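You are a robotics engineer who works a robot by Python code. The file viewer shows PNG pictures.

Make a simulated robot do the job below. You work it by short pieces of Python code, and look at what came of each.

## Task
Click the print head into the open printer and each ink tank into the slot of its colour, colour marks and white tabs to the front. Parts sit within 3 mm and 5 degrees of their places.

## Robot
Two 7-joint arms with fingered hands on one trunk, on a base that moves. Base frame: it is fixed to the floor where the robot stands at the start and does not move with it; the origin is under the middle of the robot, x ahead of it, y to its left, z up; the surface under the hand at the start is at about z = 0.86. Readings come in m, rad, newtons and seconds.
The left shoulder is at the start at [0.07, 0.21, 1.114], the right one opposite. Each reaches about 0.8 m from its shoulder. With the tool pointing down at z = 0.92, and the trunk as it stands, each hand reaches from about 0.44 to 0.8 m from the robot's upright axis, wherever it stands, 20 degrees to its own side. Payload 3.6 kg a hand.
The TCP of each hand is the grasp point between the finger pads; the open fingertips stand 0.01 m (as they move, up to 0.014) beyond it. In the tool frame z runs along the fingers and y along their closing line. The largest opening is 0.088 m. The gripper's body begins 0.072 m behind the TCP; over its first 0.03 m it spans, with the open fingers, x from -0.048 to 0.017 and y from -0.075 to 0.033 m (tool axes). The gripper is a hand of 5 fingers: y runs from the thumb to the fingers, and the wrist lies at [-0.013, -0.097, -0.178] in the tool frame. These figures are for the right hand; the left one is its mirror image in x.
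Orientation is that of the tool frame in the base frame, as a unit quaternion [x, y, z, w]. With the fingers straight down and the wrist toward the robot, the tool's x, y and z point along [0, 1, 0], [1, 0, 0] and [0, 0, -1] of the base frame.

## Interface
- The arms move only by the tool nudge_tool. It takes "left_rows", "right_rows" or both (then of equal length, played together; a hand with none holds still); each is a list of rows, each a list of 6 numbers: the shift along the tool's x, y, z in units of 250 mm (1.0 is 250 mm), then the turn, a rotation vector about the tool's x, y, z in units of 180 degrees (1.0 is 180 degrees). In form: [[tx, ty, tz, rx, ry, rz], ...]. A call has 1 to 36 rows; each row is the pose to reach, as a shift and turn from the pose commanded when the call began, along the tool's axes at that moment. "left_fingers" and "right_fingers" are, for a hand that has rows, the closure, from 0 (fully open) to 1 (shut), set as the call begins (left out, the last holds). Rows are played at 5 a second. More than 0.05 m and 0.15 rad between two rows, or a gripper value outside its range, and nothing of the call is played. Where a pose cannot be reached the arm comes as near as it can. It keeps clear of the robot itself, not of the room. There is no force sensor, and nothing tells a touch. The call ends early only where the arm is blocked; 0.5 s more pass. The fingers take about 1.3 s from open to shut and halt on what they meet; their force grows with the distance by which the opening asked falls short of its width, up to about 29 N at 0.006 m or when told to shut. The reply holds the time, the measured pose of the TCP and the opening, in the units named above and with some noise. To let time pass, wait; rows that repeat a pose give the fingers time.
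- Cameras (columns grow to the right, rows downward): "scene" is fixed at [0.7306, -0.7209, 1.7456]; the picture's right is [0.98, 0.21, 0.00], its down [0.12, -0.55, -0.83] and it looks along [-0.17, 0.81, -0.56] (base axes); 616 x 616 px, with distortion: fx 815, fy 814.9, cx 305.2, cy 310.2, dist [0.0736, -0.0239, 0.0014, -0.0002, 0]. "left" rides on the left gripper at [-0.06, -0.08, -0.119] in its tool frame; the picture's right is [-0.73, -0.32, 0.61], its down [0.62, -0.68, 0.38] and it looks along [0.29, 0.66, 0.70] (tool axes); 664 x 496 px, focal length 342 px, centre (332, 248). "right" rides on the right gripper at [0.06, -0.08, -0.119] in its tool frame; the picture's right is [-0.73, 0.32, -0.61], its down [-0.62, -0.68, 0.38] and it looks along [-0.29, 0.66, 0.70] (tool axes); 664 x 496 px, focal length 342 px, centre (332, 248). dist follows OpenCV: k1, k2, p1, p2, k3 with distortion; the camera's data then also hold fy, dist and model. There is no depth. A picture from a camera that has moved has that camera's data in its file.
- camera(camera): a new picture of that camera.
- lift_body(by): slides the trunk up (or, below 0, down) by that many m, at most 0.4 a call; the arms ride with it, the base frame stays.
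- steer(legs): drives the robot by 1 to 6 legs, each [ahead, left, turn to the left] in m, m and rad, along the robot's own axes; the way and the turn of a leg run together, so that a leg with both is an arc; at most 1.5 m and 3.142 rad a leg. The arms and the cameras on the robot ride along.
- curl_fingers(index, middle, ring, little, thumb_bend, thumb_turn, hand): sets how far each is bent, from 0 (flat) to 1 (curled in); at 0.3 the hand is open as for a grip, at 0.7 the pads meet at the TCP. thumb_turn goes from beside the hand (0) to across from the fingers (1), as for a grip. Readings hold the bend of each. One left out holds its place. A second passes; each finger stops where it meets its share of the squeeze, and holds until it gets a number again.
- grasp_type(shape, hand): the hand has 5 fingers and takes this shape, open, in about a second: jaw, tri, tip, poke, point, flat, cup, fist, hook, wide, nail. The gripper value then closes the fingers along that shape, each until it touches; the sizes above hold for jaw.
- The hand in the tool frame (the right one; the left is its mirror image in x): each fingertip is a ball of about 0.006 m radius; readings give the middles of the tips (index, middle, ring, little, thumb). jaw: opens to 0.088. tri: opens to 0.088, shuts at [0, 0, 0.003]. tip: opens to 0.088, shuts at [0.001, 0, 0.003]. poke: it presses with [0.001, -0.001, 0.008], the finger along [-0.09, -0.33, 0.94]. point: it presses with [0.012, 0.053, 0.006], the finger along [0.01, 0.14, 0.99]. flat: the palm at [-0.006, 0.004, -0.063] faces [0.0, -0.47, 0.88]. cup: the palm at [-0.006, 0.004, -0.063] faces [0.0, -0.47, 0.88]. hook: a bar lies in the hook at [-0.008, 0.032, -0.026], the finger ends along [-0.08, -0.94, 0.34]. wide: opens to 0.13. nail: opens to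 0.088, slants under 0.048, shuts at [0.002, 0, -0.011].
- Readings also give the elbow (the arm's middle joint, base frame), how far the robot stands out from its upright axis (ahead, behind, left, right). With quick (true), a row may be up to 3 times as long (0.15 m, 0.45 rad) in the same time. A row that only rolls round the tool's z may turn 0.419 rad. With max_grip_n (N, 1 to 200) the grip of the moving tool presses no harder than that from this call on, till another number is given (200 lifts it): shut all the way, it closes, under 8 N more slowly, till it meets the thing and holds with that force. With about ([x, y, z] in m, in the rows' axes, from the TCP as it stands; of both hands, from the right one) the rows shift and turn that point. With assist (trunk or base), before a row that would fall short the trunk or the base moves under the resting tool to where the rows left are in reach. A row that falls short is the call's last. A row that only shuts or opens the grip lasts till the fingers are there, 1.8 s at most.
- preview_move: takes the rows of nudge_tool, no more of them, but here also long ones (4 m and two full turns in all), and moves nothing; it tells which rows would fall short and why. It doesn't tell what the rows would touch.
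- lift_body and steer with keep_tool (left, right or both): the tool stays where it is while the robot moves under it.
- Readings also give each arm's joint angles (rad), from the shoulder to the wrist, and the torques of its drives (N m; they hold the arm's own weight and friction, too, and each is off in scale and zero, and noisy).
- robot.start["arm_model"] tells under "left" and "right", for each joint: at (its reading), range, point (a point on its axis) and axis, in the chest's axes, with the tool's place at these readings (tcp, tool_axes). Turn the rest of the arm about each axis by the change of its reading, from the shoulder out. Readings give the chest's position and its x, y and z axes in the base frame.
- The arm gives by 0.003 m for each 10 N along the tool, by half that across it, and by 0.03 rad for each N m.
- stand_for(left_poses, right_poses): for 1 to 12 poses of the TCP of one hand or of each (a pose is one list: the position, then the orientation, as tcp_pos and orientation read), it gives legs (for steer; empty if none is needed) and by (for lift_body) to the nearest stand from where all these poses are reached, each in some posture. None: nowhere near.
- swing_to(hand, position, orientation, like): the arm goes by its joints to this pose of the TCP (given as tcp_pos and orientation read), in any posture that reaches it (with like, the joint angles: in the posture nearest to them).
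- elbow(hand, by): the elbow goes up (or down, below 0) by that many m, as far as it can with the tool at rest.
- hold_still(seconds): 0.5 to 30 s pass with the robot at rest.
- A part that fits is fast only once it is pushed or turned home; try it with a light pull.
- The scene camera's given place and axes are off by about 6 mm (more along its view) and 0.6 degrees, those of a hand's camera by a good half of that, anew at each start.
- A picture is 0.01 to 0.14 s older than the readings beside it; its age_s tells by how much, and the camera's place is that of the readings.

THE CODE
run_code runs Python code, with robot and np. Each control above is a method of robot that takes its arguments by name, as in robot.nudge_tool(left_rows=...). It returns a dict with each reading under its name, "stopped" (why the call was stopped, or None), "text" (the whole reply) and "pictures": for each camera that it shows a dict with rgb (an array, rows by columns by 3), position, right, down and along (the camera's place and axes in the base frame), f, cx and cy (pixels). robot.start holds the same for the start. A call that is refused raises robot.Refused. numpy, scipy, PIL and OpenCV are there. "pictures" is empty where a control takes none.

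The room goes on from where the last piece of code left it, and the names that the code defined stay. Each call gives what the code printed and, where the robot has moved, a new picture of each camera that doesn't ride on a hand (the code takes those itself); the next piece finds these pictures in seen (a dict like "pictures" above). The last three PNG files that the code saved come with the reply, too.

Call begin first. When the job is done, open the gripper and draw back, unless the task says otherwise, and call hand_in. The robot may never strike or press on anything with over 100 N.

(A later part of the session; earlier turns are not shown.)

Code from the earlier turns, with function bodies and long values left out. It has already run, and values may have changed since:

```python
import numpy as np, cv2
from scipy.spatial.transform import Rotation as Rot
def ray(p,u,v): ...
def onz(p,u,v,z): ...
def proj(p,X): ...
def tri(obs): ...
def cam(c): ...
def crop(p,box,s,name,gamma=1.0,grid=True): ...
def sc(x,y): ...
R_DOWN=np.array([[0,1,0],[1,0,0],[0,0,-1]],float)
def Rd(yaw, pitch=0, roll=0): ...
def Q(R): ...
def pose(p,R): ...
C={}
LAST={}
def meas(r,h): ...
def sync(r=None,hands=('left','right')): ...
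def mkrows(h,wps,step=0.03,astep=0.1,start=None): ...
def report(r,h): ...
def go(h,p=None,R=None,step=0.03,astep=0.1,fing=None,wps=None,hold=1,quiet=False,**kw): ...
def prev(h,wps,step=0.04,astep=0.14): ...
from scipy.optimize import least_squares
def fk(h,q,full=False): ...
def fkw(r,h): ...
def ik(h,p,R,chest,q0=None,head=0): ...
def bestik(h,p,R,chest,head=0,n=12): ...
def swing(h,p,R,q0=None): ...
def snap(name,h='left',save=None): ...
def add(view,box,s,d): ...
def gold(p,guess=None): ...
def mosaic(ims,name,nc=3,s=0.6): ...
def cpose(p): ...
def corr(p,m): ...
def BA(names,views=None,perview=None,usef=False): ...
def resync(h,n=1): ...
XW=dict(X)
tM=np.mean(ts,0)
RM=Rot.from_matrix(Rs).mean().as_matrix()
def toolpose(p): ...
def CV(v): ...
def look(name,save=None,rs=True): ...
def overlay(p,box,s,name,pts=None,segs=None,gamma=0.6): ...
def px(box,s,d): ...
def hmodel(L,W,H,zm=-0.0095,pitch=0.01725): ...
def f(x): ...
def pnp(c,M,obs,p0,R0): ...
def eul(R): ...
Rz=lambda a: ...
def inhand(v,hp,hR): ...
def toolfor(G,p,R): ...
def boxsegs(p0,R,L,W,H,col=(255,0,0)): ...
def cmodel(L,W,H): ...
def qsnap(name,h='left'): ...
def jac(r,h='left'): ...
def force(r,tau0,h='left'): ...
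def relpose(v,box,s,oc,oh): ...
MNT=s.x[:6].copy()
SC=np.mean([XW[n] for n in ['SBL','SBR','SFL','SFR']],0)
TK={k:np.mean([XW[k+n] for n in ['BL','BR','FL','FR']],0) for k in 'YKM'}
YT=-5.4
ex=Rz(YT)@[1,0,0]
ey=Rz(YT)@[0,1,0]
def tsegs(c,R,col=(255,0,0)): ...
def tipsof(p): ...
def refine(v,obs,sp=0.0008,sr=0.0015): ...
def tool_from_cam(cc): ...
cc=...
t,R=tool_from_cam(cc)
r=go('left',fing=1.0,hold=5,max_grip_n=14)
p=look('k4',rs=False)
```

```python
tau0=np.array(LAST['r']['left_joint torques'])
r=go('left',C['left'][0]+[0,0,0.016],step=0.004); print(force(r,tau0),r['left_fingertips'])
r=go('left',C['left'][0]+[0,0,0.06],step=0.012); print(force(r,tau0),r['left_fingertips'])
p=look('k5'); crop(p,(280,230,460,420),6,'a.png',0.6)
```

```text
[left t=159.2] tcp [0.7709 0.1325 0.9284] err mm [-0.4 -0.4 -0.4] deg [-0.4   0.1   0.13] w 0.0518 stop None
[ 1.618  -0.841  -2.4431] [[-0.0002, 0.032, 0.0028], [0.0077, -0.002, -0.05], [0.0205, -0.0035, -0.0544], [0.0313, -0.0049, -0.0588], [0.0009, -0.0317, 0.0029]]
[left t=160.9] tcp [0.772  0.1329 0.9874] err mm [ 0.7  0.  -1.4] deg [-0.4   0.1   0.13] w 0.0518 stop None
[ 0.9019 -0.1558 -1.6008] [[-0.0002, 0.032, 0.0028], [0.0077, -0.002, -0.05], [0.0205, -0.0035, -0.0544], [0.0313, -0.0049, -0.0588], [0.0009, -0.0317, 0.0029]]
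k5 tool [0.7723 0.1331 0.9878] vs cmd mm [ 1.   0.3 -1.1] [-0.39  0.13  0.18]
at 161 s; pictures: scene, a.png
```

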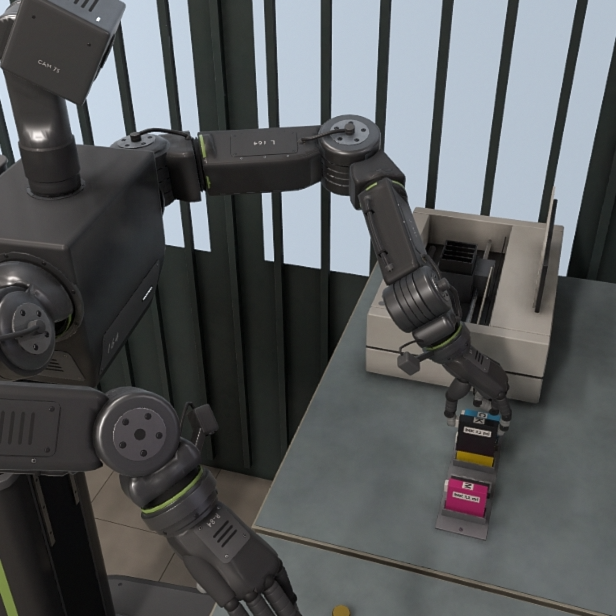

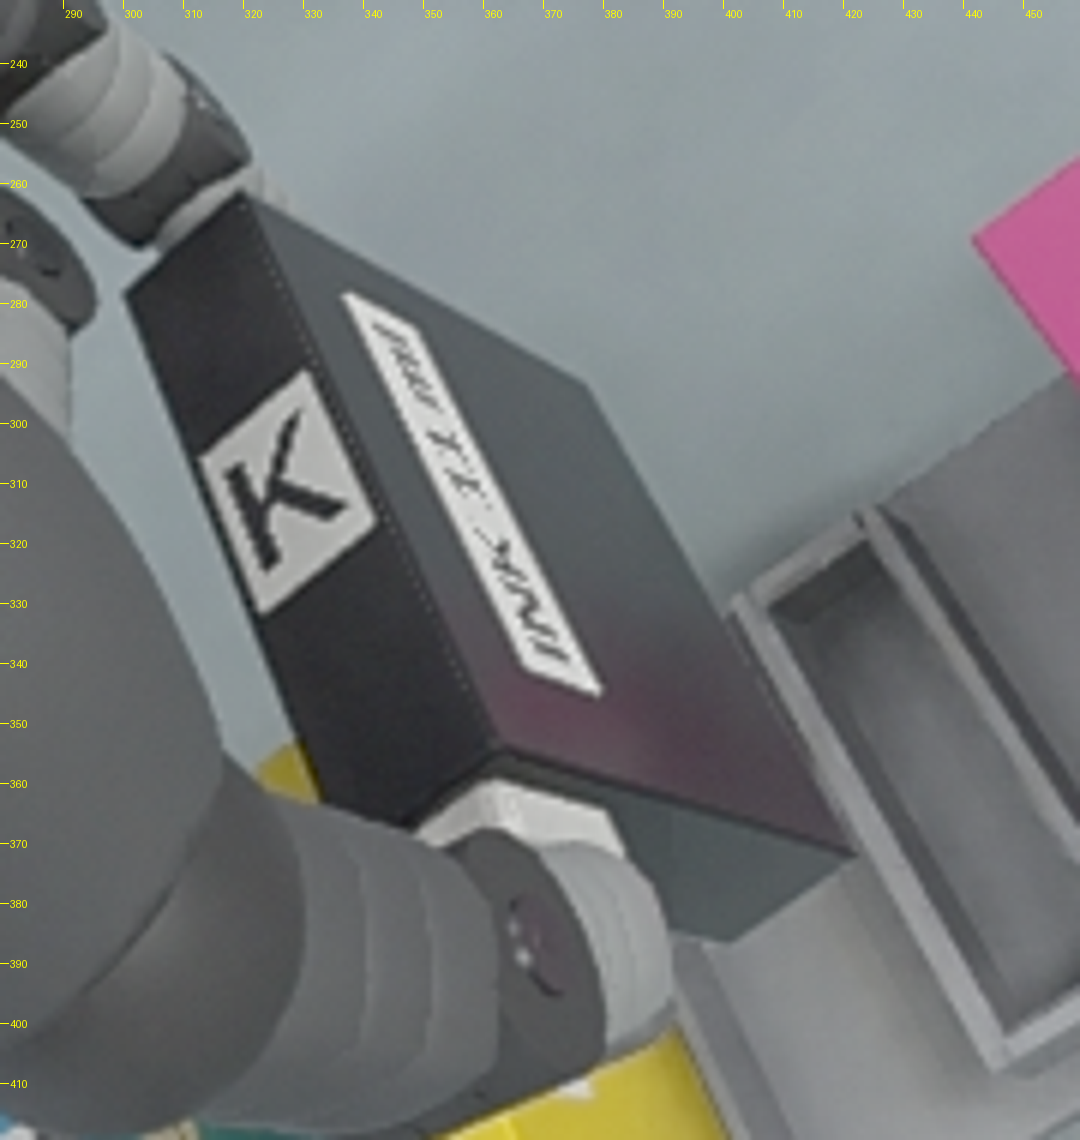

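```python
def tmodel(H,L=0.0523,W=0.014): return dict(BL=[L/2,W/2,0],BR=[L/2,-W/2,0],FL=[-L/2,W/2,0],FR=[-L/2,-W/2,0],BRb=[L/2,-W/2,-H],FRb=[-L/2,-W/2,-H],FLb=[-L/2,W/2,-H],BLb=[L/2,W/2,-H])
o=px((280,230),6,dict(BL=(122,292),BR=(243,187),FR=(500,748),BRb=(586,384),FRb=(858,855),FLb=(730,943)))
for H in [0.052,0.054,0.056]:
    hp,hR=pnp(CV('k5'),tmodel(H),o,C['left'][0],Rz(YT)); print(H,hp,eul(hR),inhand('k5',hp,hR)[0])
```

```text
res [ 0.5  0.6 -0.1  0.1 -0.  -0.4 -0.3 -1.2  0.2  0.1 -0.4  0.8]
0.052 [0.7741 0.1331 0.9929] [-3.77  0.89 -1.43] [ 0.0001  0.0017 -0.0052]
res [ 0.2  0.3 -0.2  0.1  0.1 -0.3  0.1 -0.6  0.1  0.  -0.3  0.4]
0.054 [0.7745 0.1334 0.9923] [-4.03  0.18 -0.83] [ 0.0004  0.0021 -0.0046]
res [-0.   0.1 -0.3  0.   0.2 -0.1  0.4 -0.  -0.   0.  -0.2 -0. ]
0.056 [0.7749 0.1336 0.9918] [-4.27 -0.5  -0.24] [ 0.0007  0.0025 -0.004 ]
at 161 s; pictures: none, as the robot has not moved
```

```python
TH=0.0555; TM=tmodel(TH)
hp,hR=pnp(CV('k5'),TM,o,C['left'][0],Rz(YT)); GT=inhand('k5',hp,hR)
PITCH=0.0172
SLOT={k:SC+ey*PITCH*a for k,a in zip('KCMY',[1.5,.5,-.5,-1.5])}
def carry(k,gap=0.012):
    tp,tR=toolfor(GT,SLOT[k]+[0,0,TH+gap],Rz(YT)); p0=C['left'][0]
    W=[([p0[0]-.01,p0[1]+.02,1.10],None),([tp[0],tp[1]-.03,1.11],tR),(tp+[0,0,.025],tR)]
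    r=go('left',wps=W,step=0.025); t,R=toolpose(qsnap('tmp')); C['left']=(t,R)
    r=go('left',tp,tR,step=0.008); print(r['left_fingertips'],r['left_joint angles']); return r
r=carry('K'); p=look('k6'); crop(p,(280,230,540,460),4.5,'a.png',0.55)
```

```text
res [ 0.   0.1 -0.2  0.   0.2 -0.1  0.3 -0.2 -0.   0.  -0.3  0.1]
[left t=167.5] tcp [0.7164 0.5999 1.089 ] err mm [-2.2 -0.4  1.3] deg [ 0.4  -0.05  0.08] w 0.0512 stop None
[left t=169.0] tcp [0.7184 0.5979 1.0641] err mm [-0.2 -2.4  1.4] deg [-0.08 -0.02 -0.08] w 0.0515 stop None
[[-0.0002, 0.0314, 0.0041], [0.0077, -0.002, -0.05], [0.0205, -0.0035, -0.0544], [0.0313, -0.0049, -0.0588], [-0.0012, -0.0318, 0.0023]] [1.737, 1.391, -1.751, 1.449, 1.646, -0.918, -0.072]
k6 tool [0.7172 0.599  1.0642] vs cmd mm [-1.3 -1.3  1.5] [-0.05 -0.08 -0.01]
at 169 s; pictures: scene, a.png
```

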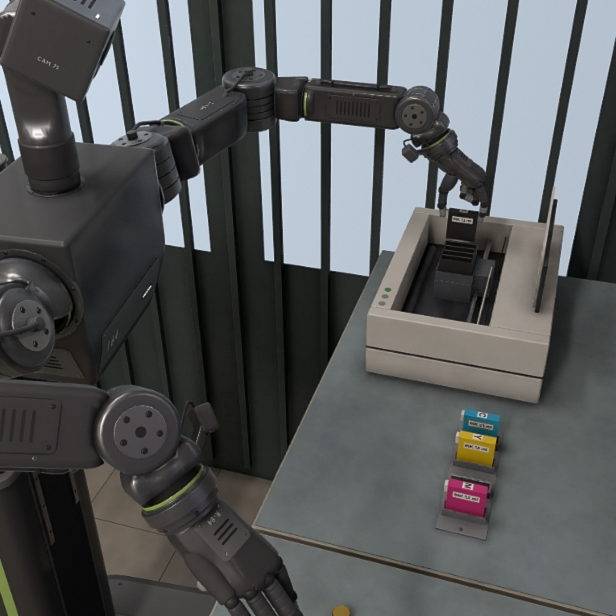

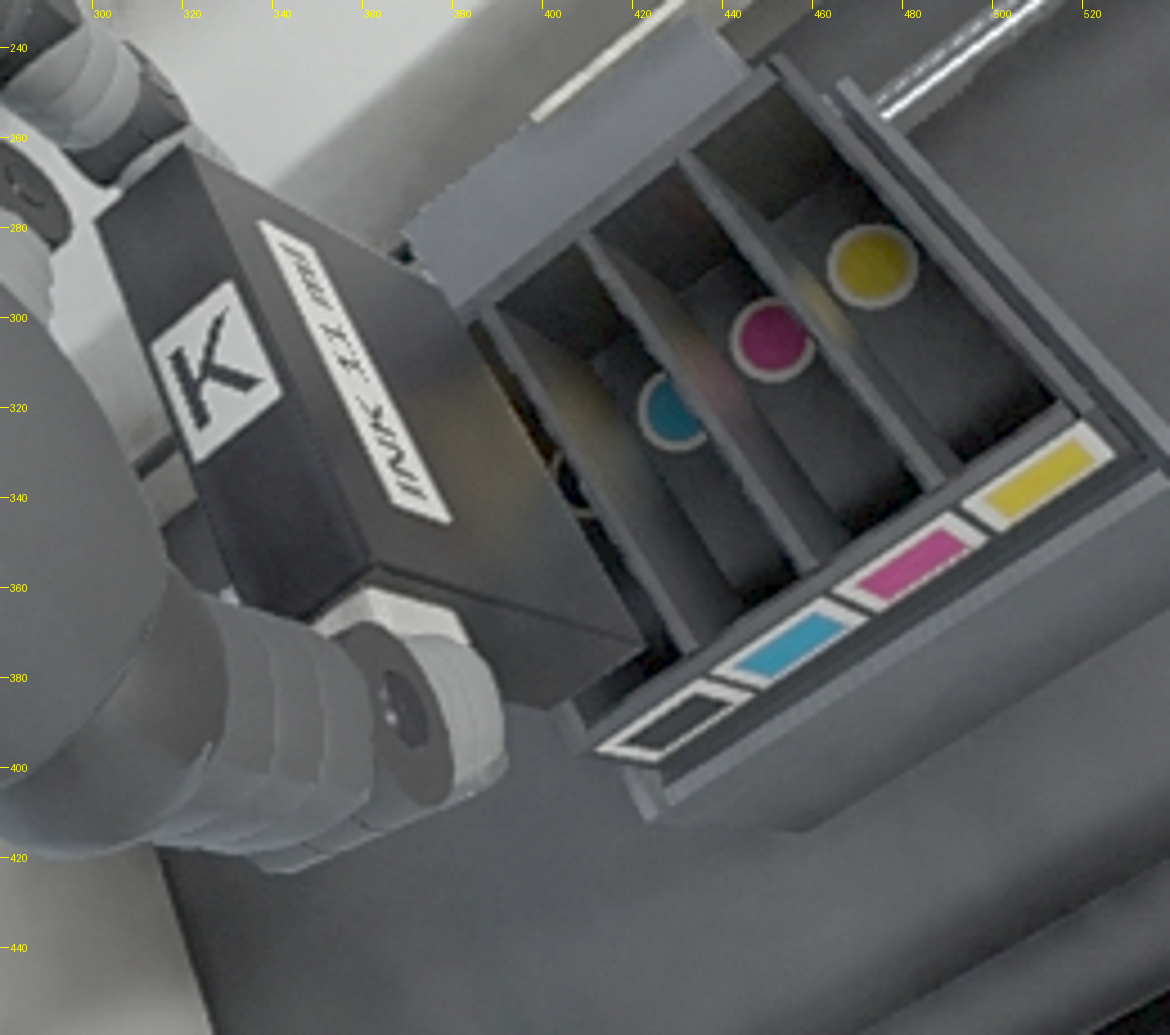

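```python
def align(v,k,box,s,oh,ot):
    global GT
    cc=refine(v,px(box,s,oh),sp=0.001,sr=0.002); t,R=tool_from_cam(cc)
    hp,hR=pnp(cc,TM,px(box,s,ot),t+R@GT[0],R@GT[1])
    GT=(R.T@(hp-t),R.T@hR); Rs=Rz(YT)
    b=Rs.T@(hp+hR@[0,0,-TH]-SLOT[k])
    print('top rel mm',Rs.T@(hp-SLOT[k])*1e3,'bottom rel mm',b*1e3,'ang',eul(Rs.T@hR),'inhand',GT[0]*1e3)
    return t,R
t,R=align('k6','K',(280,230),4.5,dict(SBR=(779,54),SFR=(1092,408),SFL=(583,750),dY=(872,266),dM=(773,339),sY=(1039,476),sM=(911,562),sC=(790,644),sK=(676,719),oFL=(647,823),oBR=(848,76)),
  dict(BL=(95,218),BR=(186,142),FR=(376,563),BRb=(443,288),FRb=(648,644),FLb=(550,710)))
C['left']=(t,R)
tp,tR=toolfor(GT,SLOT['K']+[0,0,TH+0.003],Rz(YT))
r=go('left',tp,tR,step=0.004); p=look('k7',rs=False); crop(p,(280,220,540,440),4.5,'a.png',0.55)
```

```text
refine [ 0.0672 -0.7768  0.3456] 0.6784504746619859
res [-0.   0.4 -0.3 -0.3  0.3 -0.1  0.5 -0.  -0.3  0.  -0.2 -0. ]
top rel mm [-1.3891 -1.8415 69.1028] bottom rel mm [-1.4187 -2.0036 13.603 ] ang [-0.27  0.03 -0.17] inhand [ 0.2559  2.0191 -4.0226]
[left t=170.6] tcp [0.7203 0.602  1.053 ] err mm [ 1.3  1.4 -0.8] deg [-0.22  0.17  0.12] w 0.0515 stop None
k7 tool [0.7199 0.6019 1.0531] vs cmd mm [ 0.8  1.3 -0.7] [-0.31  0.22  0.19]
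at 171 s; pictures: scene, a.png
```

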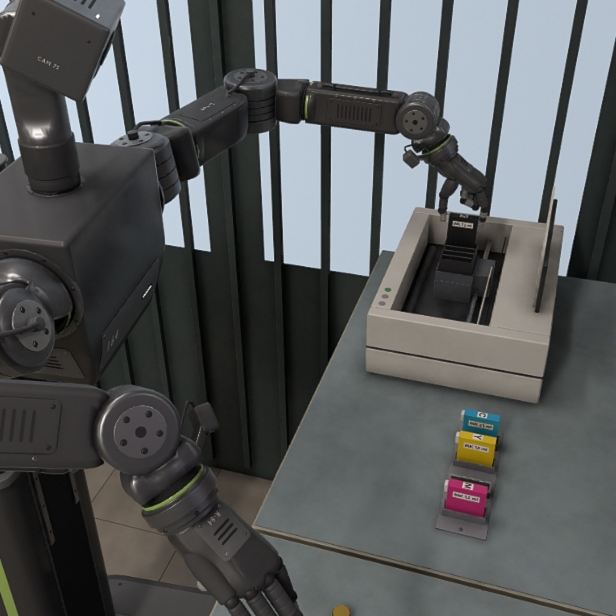

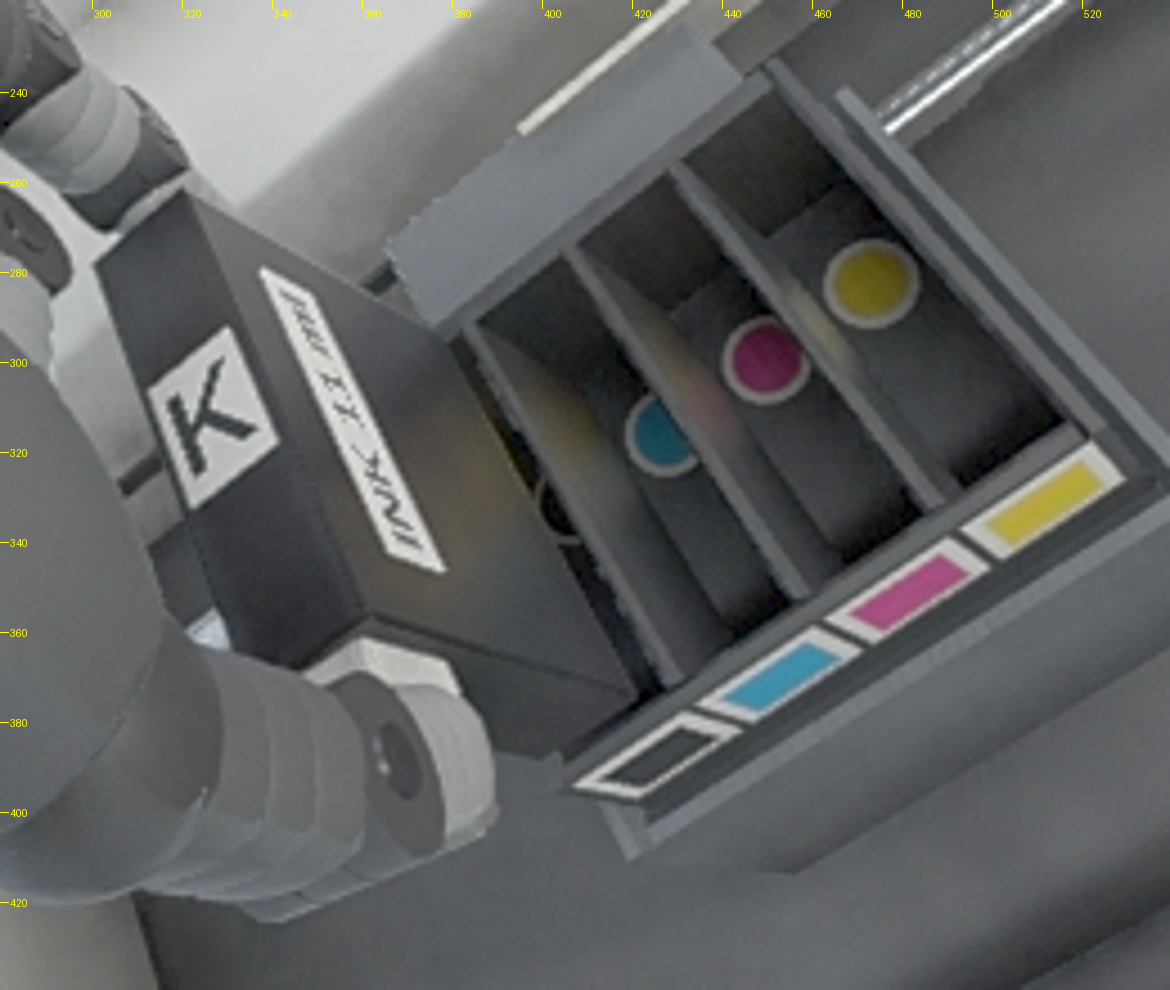

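```python
t,R=align('k7','K',(280,220),4.5,dict(SBR=(774,58),SFR=(1105,429),SFL=(560,786),dY=(871,283),dM=(766,361),sY=(1045,502),sM=(909,592),sC=(781,677),sK=(657,756),oFL=(630,861),oBR=(847,86)),
  dict(BL=(93,263),BR=(186,188),FR=(365,615),BRb=(441,335),FRb=(639,694),FLb=(541,760)))
print(t-C['left'][0])
```

```text
refine [ 0.4827  0.0437 -0.2121] 0.6706583242540773
res [ 0.   0.3 -0.6 -0.2  0.4 -0.1  0.7 -0.  -0.2  0.3 -0.3 -0.3]
top rel mm [ 0.359   1.7434 57.6243] bottom rel mm [0.0629 1.499  2.1256] ang [-0.74  0.3  -0.26] inhand [ 0.9899  2.2242 -3.9339]
[ 0.0002  0.001  -0.0008]
at 171 s; pictures: none, as the robot has not moved
```

```python
C['left']=(t,R)
tp,tR=toolfor(GT,SLOT['K']+[0,0,TH+0.0015],Rz(YT))
r=go('left',tp,tR,step=0.004,hold=2); p=qsnap('k8'); crop(p,(280,220,540,440),4.5,'a.png',0.55)
```

```text
[left t=171.8] tcp [0.7197 0.5988 1.0528] err mm [ 0.9 -1.1  0.4] deg [-0.14 -0.06 -0.32] w 0.0515 stop None
at 172 s; pictures: scene, a.png
```

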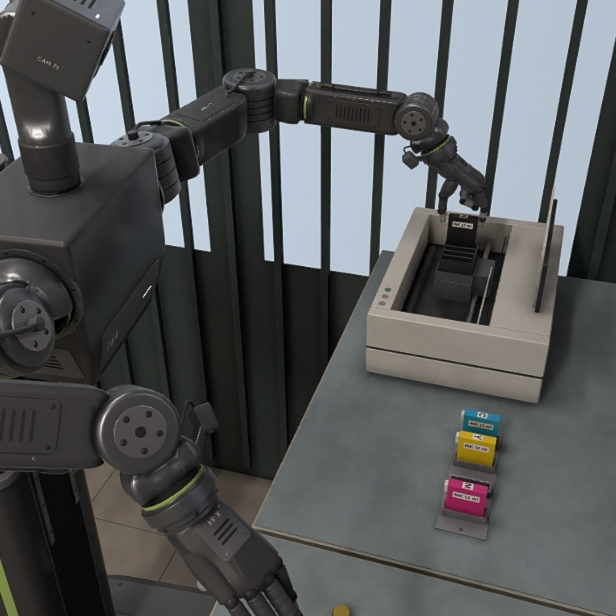

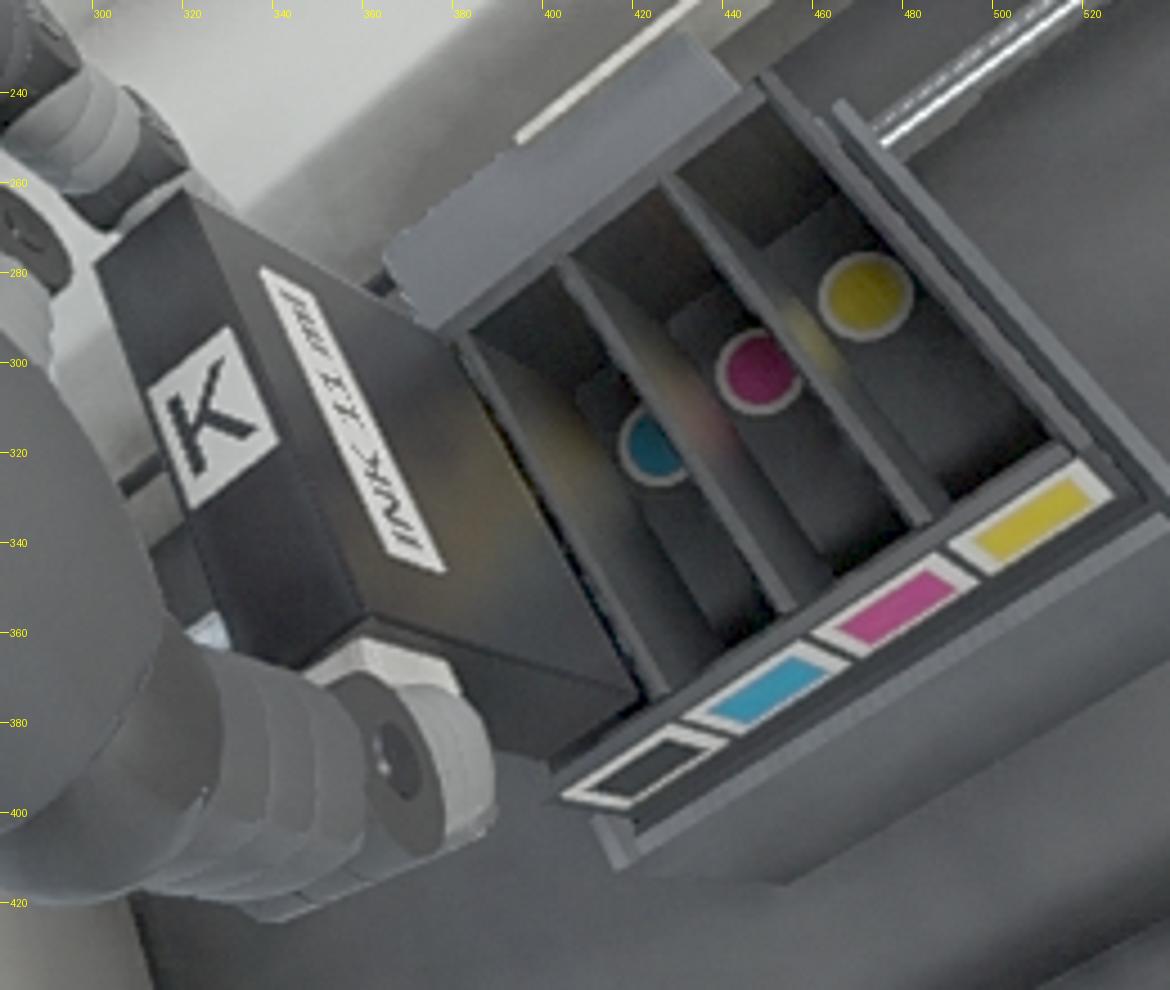

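```python
t,R=align('k8','K',(280,220),4.5,dict(SBR=(768,70),SFR=(1093,445),SFL=(547,796),dY=(865,296),dM=(759,372),sY=(1032,518),sM=(896,606),sC=(768,689),sK=(645,767),oFL=(619,871),oBR=(842,98)),
  dict(BL=(93,263),BR=(186,188),FR=(365,615),BRb=(441,335),FRb=(639,694),FLb=(541,760)))
def offs(k,t,R):
    return Rz(YT).T@(t+R@GT[0]+R@GT[1]@[0,0,-TH]-SLOT[k])
b=offs('K',t,R)
def push(k,n,dz,fmax,step=0.002,lat=(0,0)):
    for i in range(n):
        d=Rz(YT)@[lat[0],lat[1],0] if i==0 else np.zeros(3)
        r=go('left',C['left'][0]+d+[0,0,-dz],step=step,quiet=True); p=qsnap('cur'); t,R=toolpose(p); F=force(r,tau0)
        print('tool',t,'lag',np.round((t-C['left'][0])*1e3,1),'bottom',np.round(offs(k,t,R)*1e3,1),'F',np.round(F,1),r['left_gripper_width'])
        if abs(F[2])>fmax or r['stopped']: break
    return p
tau0=np.array(LAST['r']['left_joint torques'])
if np.abs(b[:2]).max()<0.0011:
    p=push('K',3,0.004,4,lat=-b[:2]*0.7); crop(p,(280,190,540,440),4.5,'a.png',0.55)
```

```text
refine [-0.1441  0.4761 -0.6192] 0.6678836886115391
res [ 0.   0.3 -0.6 -0.2  0.4 -0.1  0.7 -0.  -0.2  0.3 -0.3 -0.3]
top rel mm [ 0.1827 -0.1959 57.875 ] bottom rel mm [ 0.2153 -0.2876  2.3751] ang [-0.23 -0.03 -0.09] inhand [ 0.9899  2.2242 -3.9339]
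tool [0.7186 0.5989 1.049 ] lag [-0.1 -1.2  0.7] bottom [ 0.1 -1.  -1.8] F [ 0.6 -0.1  0.8] 0.0515
tool [0.7184 0.5998 1.0446] lag [-0.2 -0.2  0.2] bottom [-0.3 -0.2 -6.3] F [-0.8  0.4  1.1] 0.0515
tool [0.7185 0.5992 1.0406] lag [-0.2 -0.9  0.2] bottom [ -0.2  -0.8 -10.3] F [-1.2  0.   1. ] 0.0515
at 174 s; pictures: scene, a.png
```

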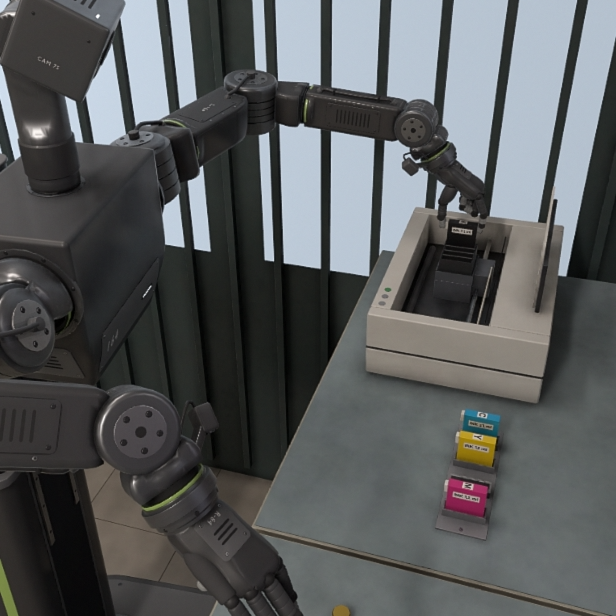

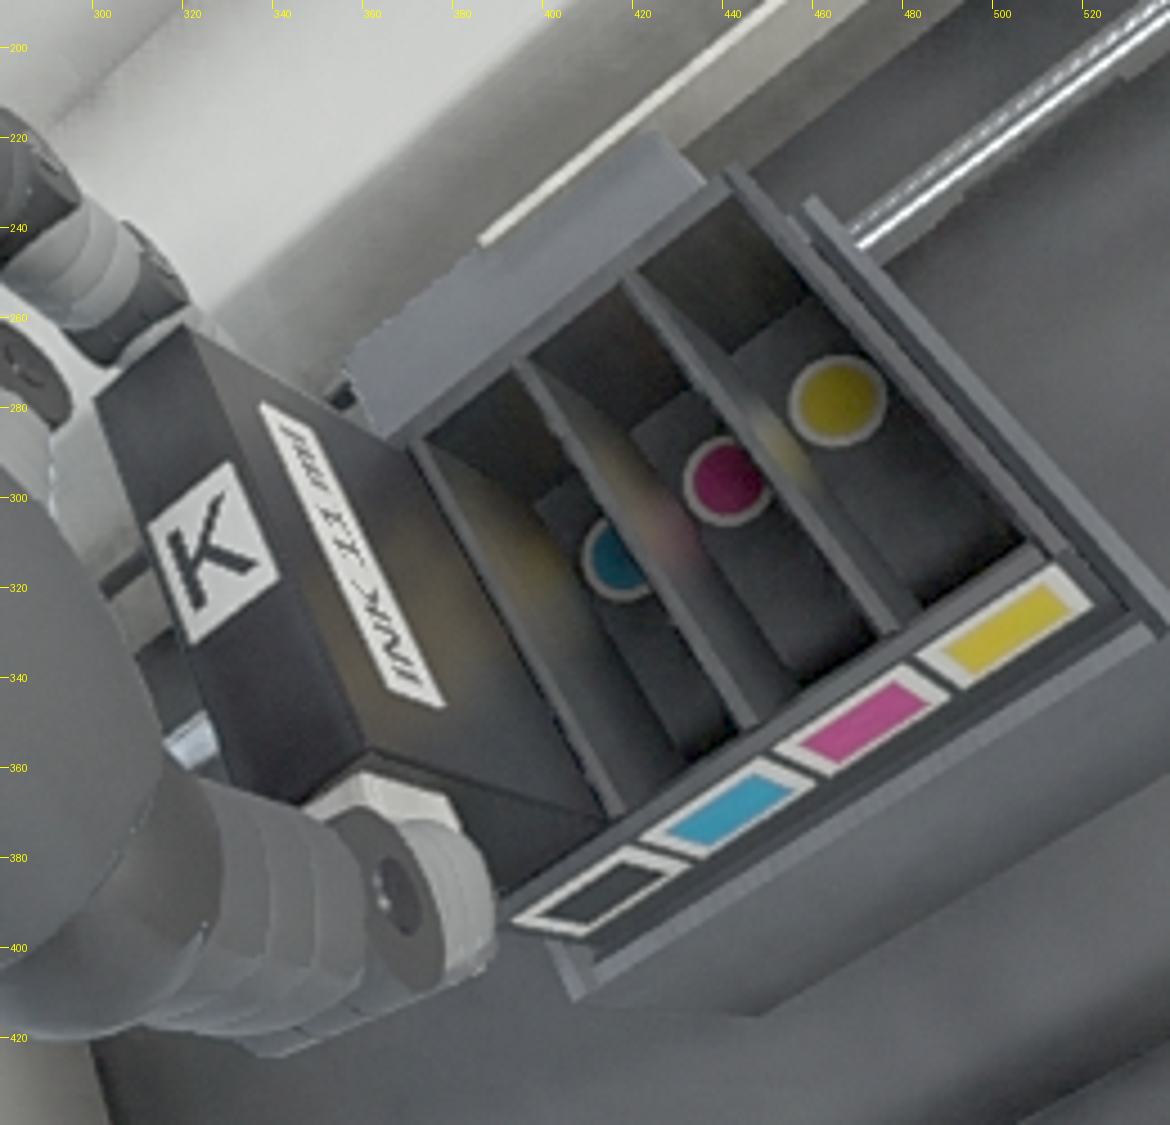

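```python
p=push('K',3,0.004,5)
p=push('K',9,0.0025,15,step=0.0015); crop(p,(280,190,540,440),4.5,'a.png',0.55); print(LAST['r']['left_fingertips'])
```

```text
tool [0.7194 0.5999 1.0386] lag [ 0.7 -0.2  2.2] bottom [  0.8   0.1 -12.3] F [-0.  -0.   3.3] 0.0514
tool [0.7183 0.5998 1.0325] lag [-0.4 -0.3  0.2] bottom [ -0.3  -0.2 -18.3] F [ 1.3 -0.4  2.9] 0.0514
tool [0.7193 0.5998 1.0303] lag [ 0.7 -0.3  1.9] bottom [  0.7  -0.1 -20.6] F [0.5 0.5 6.1] 0.0514
tool [0.7194 0.5992 1.0284] lag [ 0.8 -0.9  2.5] bottom [  1.   -0.7 -22.5] F [0.1 0.5 7.7] 0.0514
tool [0.7194 0.5994 1.0286] lag [ 0.7 -0.7  5.2] bottom [  1.   -0.5 -22.3] F [-0.3  1.3 10. ] 0.0513
tool [0.7191 0.5988 1.0243] lag [ 0.4 -1.3  3.5] bottom [  0.6  -1.1 -26.5] F [1.9 0.8 7.8] 0.0513
tool [0.719  0.5988 1.0217] lag [ 0.4 -1.3  3.3] bottom [  0.6  -1.1 -29.2] F [0.5 1.2 8.9] 0.0513
tool [0.7193 0.5999 1.0194] lag [ 0.6 -0.2  3.5] bottom [  0.7   0.  -31.5] F [-0.3  0.4  7.9] 0.0514
tool [0.7185 0.5997 1.0175] lag [-0.1 -0.3  4.1] bottom [ -0.   -0.  -33.4] F [-0.1  0.9  9.9] 0.0513
tool [0.7189 0.5993 1.0172] lag [ 0.3 -0.8  6.4] bottom [  0.4  -0.5 -33.6] F [-0.2  1.5 12.5] 0.0513
tool [0.719  0.5983 1.0157] lag [ 0.3 -1.8  7.3] bottom [  0.7  -1.5 -35.2] F [ 0.9  2.  16.7] 0.0508
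[[0.0007, 0.0305, 0.0026], [0.0077, -0.002, -0.05], [0.0205, -0.0035, -0.0544], [0.0313, -0.0049, -0.0588], [0.0014, -0.0325, 0.0022]]
at 183 s; pictures: scene, a.png
```

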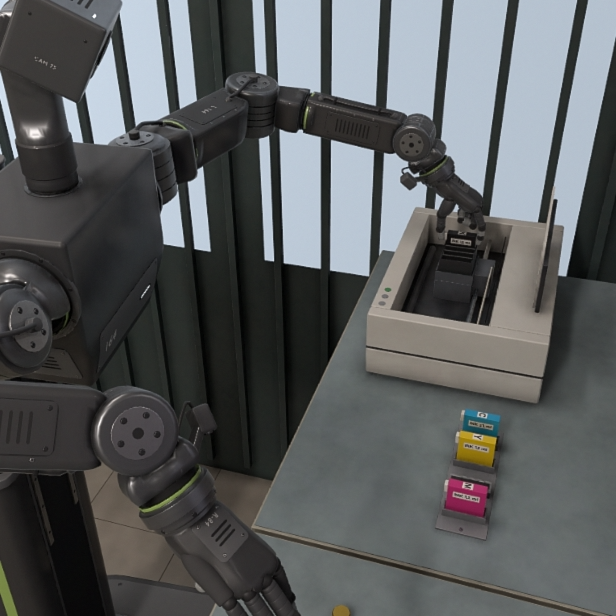

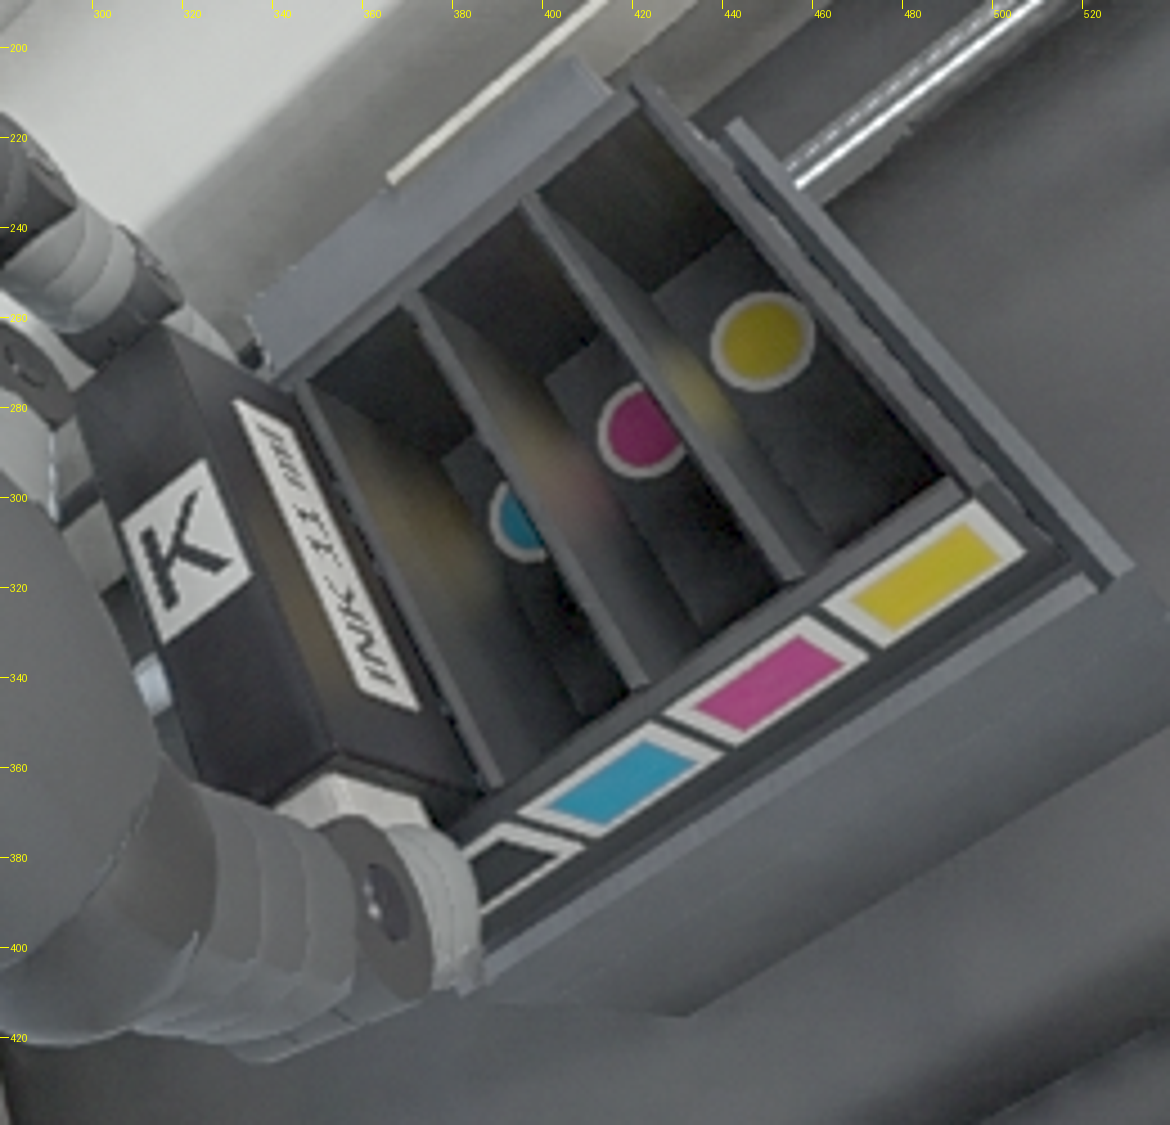

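```python
def seat(v,k,box,s,oh,ot):
    cc=refine(v,px(box,s,oh),sp=0.001,sr=0.002); o=px(box,s,ot)
    def f(x): return np.concatenate([x[:2]/0.0004*.4]+[proj(cc,SLOT[k]+Rz(YT)@(x+TM[n]))[0]-uv for n,uv in o.items()])
    s_=least_squares(f,[0,0,.024],x_scale=.001); print('top rel mm',s_.x*1e3,'bottom',(s_.x[2]-TH)*1e3,np.round(s_.fun,1))
seat('cur','K',(280,190),4.5,dict(SBR=(642,78),SFR=(989,482),dY=(762,341),dM=(644,429),sY=(925,572),sM=(768,683),sC=(622,782),oFR=(1136,568),oBR=(738,115)),dict(BL=(73,397),BR=(166,322),FR=(335,752)))
def pull(k,first=0.005,fmin=-4.5,n=7):
    r=go('left',C['left'][0]+[0,0,first],step=0.002,quiet=True)
    for i in range(n):
        r=go('left',C['left'][0]+[0,0,.0015],step=0.002,quiet=True); p=qsnap('cur'); t,R=toolpose(p); F=force(r,tau0)
        print('tool',t,'lag',np.round((t-C['left'][0])*1e3,1),'F',np.round(F,1),r['left_gripper_width'])
        if F[2]<fmin or r['stopped']: break
    return p
p=pull('K'); crop(p,(280,190,540,440),4.5,'a.png',0.55)
```

```text
refine [-0.4005  0.0317 -0.0754] 1.0240467091530832
top rel mm [ 0.3961 -0.0243 23.1822] bottom -32.31775969808662 [ 0.4 -0.  -0.3  0.6 -1.  -0.1  1.1 -0.2]
tool [0.7192 0.5997 1.0167] lag [ 0.6 -0.4  1.8] F [1.6 1.  6. ] 0.0512
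tool [0.7197 0.5993 1.017 ] lag [ 1.  -0.8  0.6] F [2.4 0.2 2.3] 0.0512
tool [0.72   0.5991 1.0171] lag [ 1.3 -1.  -0.8] F [2.1 0.4 0.5] 0.0512
tool [0.719  0.6    1.0179] lag [ 0.4 -0.  -1.5] F [ 3.  -0.1 -2.4] 0.0515
tool [0.7189 0.6007 1.0185] lag [ 0.2  0.6 -2.4] F [ 2.1 -0.5 -4.5] 0.0515
at 186 s; pictures: scene, a.png
```

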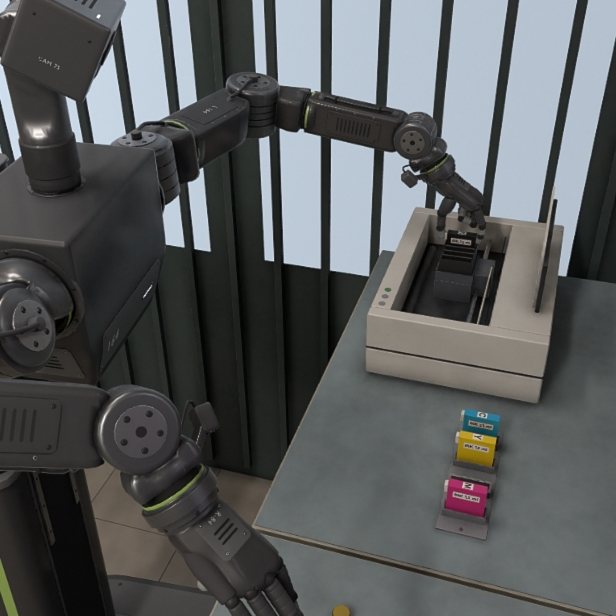

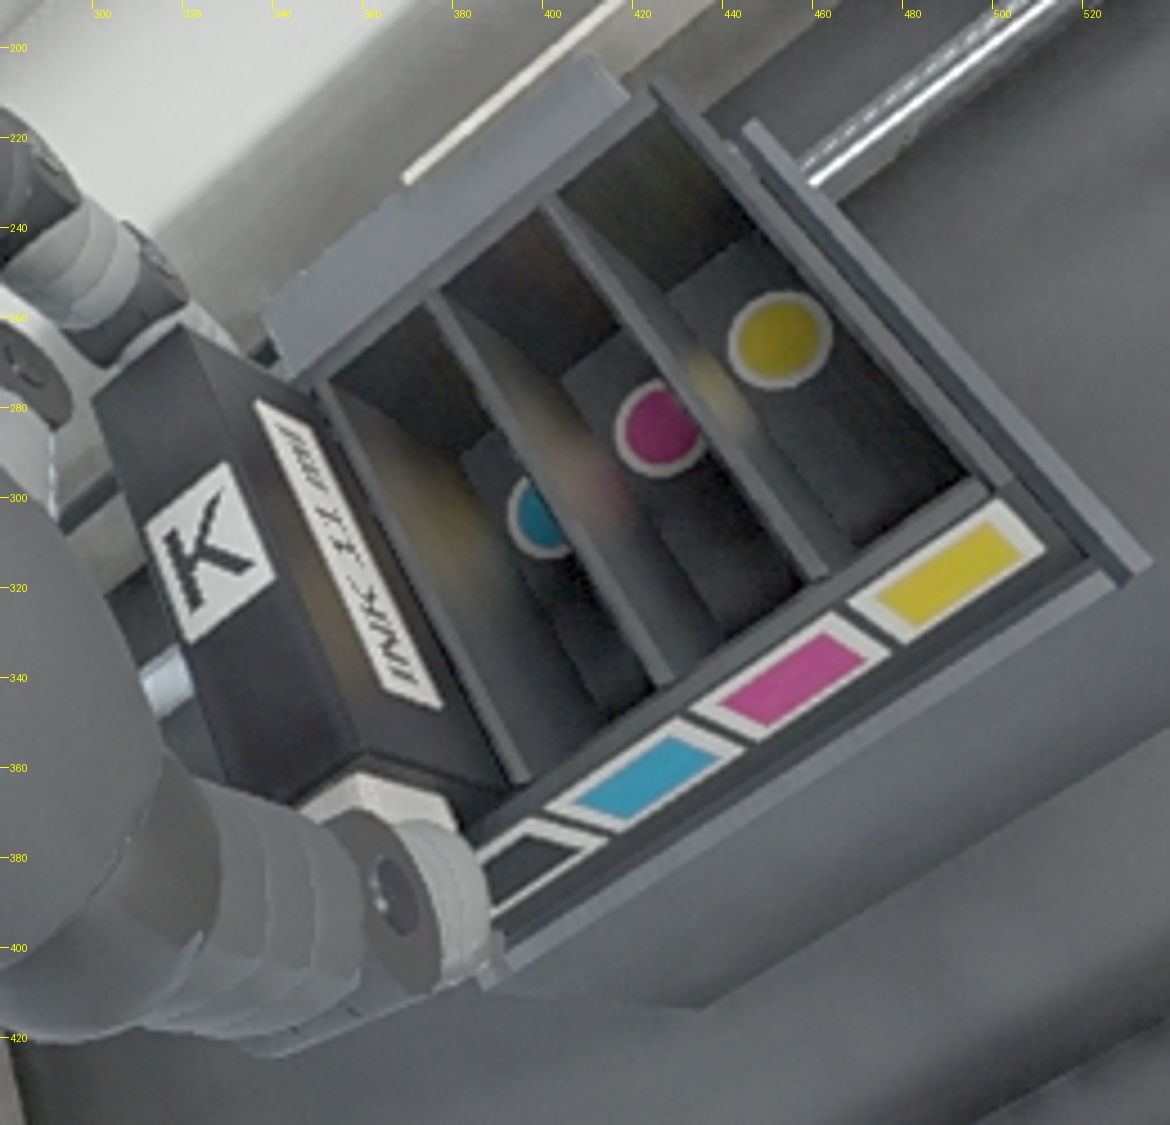

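```python
for i in range(2):
    r=go('left',C['left'][0]+[0,0,.0015],step=0.002,quiet=True); p=qsnap('cur'); t,R=toolpose(p); F=force(r,tau0)
    print('tool',t,'lag',np.round((t-C['left'][0])*1e3,1),'F',np.round(F,1),r['left_gripper_width'])
    if F[2]<-7: break
crop(p,(280,190,540,440),4.5,'a.png',0.55)
```

```text
tool [0.7196 0.6014 1.0192] lag [ 1.   1.4 -3.2] F [ 2.7 -1.1 -7.6] 0.0515
at 187 s; pictures: scene, a.png
```

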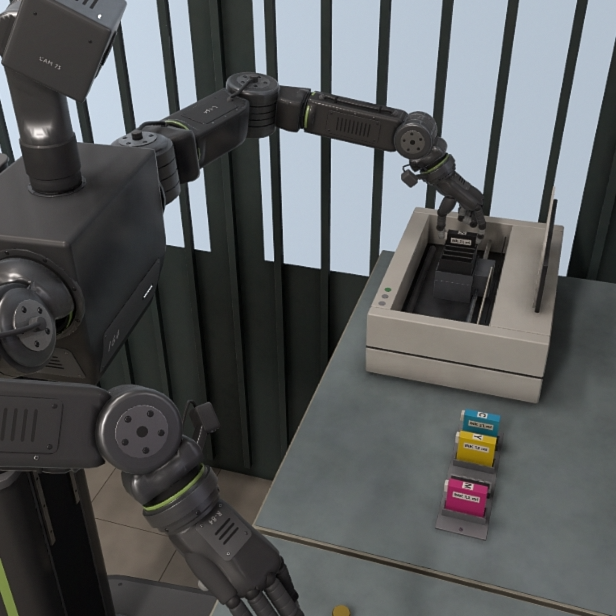

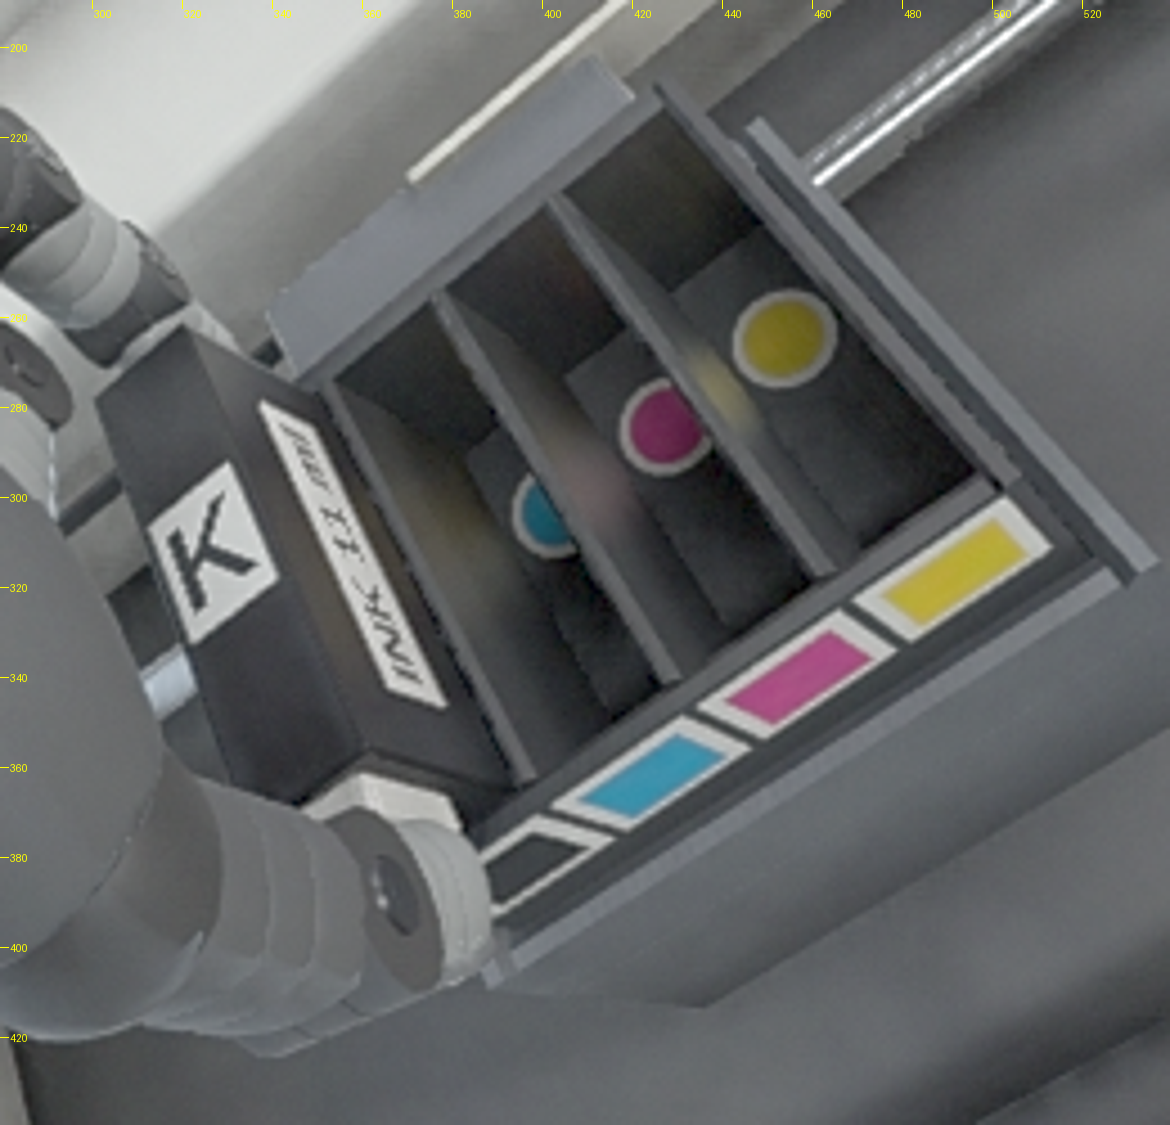

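```python
seat('cur','K',(280,190),4.5,dict(SBR=(664,77),SFR=(1018,475),dY=(785,339),dM=(667,426),sY=(954,570),sM=(798,678),sC=(653,775),oFR=(1161,562),oBR=(760,115)),dict(BL=(95,399),BR=(184,324),FR=(364,751)))
def release():
    r=go('left',C['left'][0]+[0,0,-.0045],step=0.002)
    r=go('left',fing=0.15,hold=5); print(r['left_fingertips'])
    r=go('left',C['left'][0]+[0,0,.04],step=0.008); return look('after')
p=release(); crop(p,(280,190,600,470),3.5,'b.png',0.55)
def hover(k,name):
    p0=C['left'][0]
    W=[([p0[0],p0[1]-.03,1.10],Rd(YT)),([TK[k][0]-.01,TK[k][1]+.03,1.09],Rd(YT)),(TK[k]-0.002*ex+[0,0,0.05],Rd(YT))]
    r=go('left',wps=W); look('tmp')
    r=go('left',TK[k]-0.002*ex+[0,0,0.015],Rd(YT),step=0.01,fing=0.12); p=look(name)
    overlay(CV(name),(270,200,530,470),4,'a.png',tipsof(p),tsegs(TK[k],Rz(YT)),0.7); print(r['left_elbow'])
hover('C','cy1')
```

```text
refine [ 1.1501 -0.3428 -0.3758] 0.8278890768966107
top rel mm [ 0.2039  0.5857 24.1308] bottom -31.3692093070386 [ 0.2  0.6 -0.7  0.4 -0.4 -0.3  1.  -0.2]
[left t=187.5] tcp [0.7188 0.5999 1.0187] err mm [ 0.2 -0.2  0.8] deg [ 0.01 -0.23 -0.16] w 0.0515 stop None
[left t=189.7] tcp [0.7188 0.6    1.0178] err mm [ 0.2 -0.1 -0.1] deg [-0.06 -0.14 -0.32] w 0.0762 stop None
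[[0.0001, 0.0421, 0.004], [0.0081, -0.0051, -0.0399], [0.0209, -0.0066, -0.0456], [0.0313, -0.0062, -0.0521], [-0.0002, -0.0442, 0.003]]
[left t=191.2] tcp [0.7191 0.5996 1.0562] err mm [ 0.5 -0.5 -1.7] deg [-0.06 -0.14 -0.32] w 0.0762 stop None
after tool [0.7185 0.6006 1.057 ] vs cmd mm [-0.2  0.5 -0.9] [-0.08 -0.14 -0.24]
[left t=196.3] tcp [0.7782 0.2309 0.9665] err mm [-2.  -1.9 -1.5] deg [-0.08  0.08 -0.03] w 0.0762 stop None
tmp tool [0.7787 0.2334 0.9661] vs cmd mm [-1.6  0.5 -1.9] [0.05 0.02 0.08]
[left t=198.1] tcp [0.7821 0.2316 0.934 ] err mm [ 1.9 -1.2  1. ] deg [-0.08  0.08 -0.03] w 0.0792 stop None
cy1 tool [0.7825 0.2331 0.935 ] vs cmd mm [2.3 0.2 2. ] [ 0.05 -0.02  0.1 ]
[0.5089, 0.4695, 1.2083]
at 199 s; pictures: scene, b.png, a.png
```

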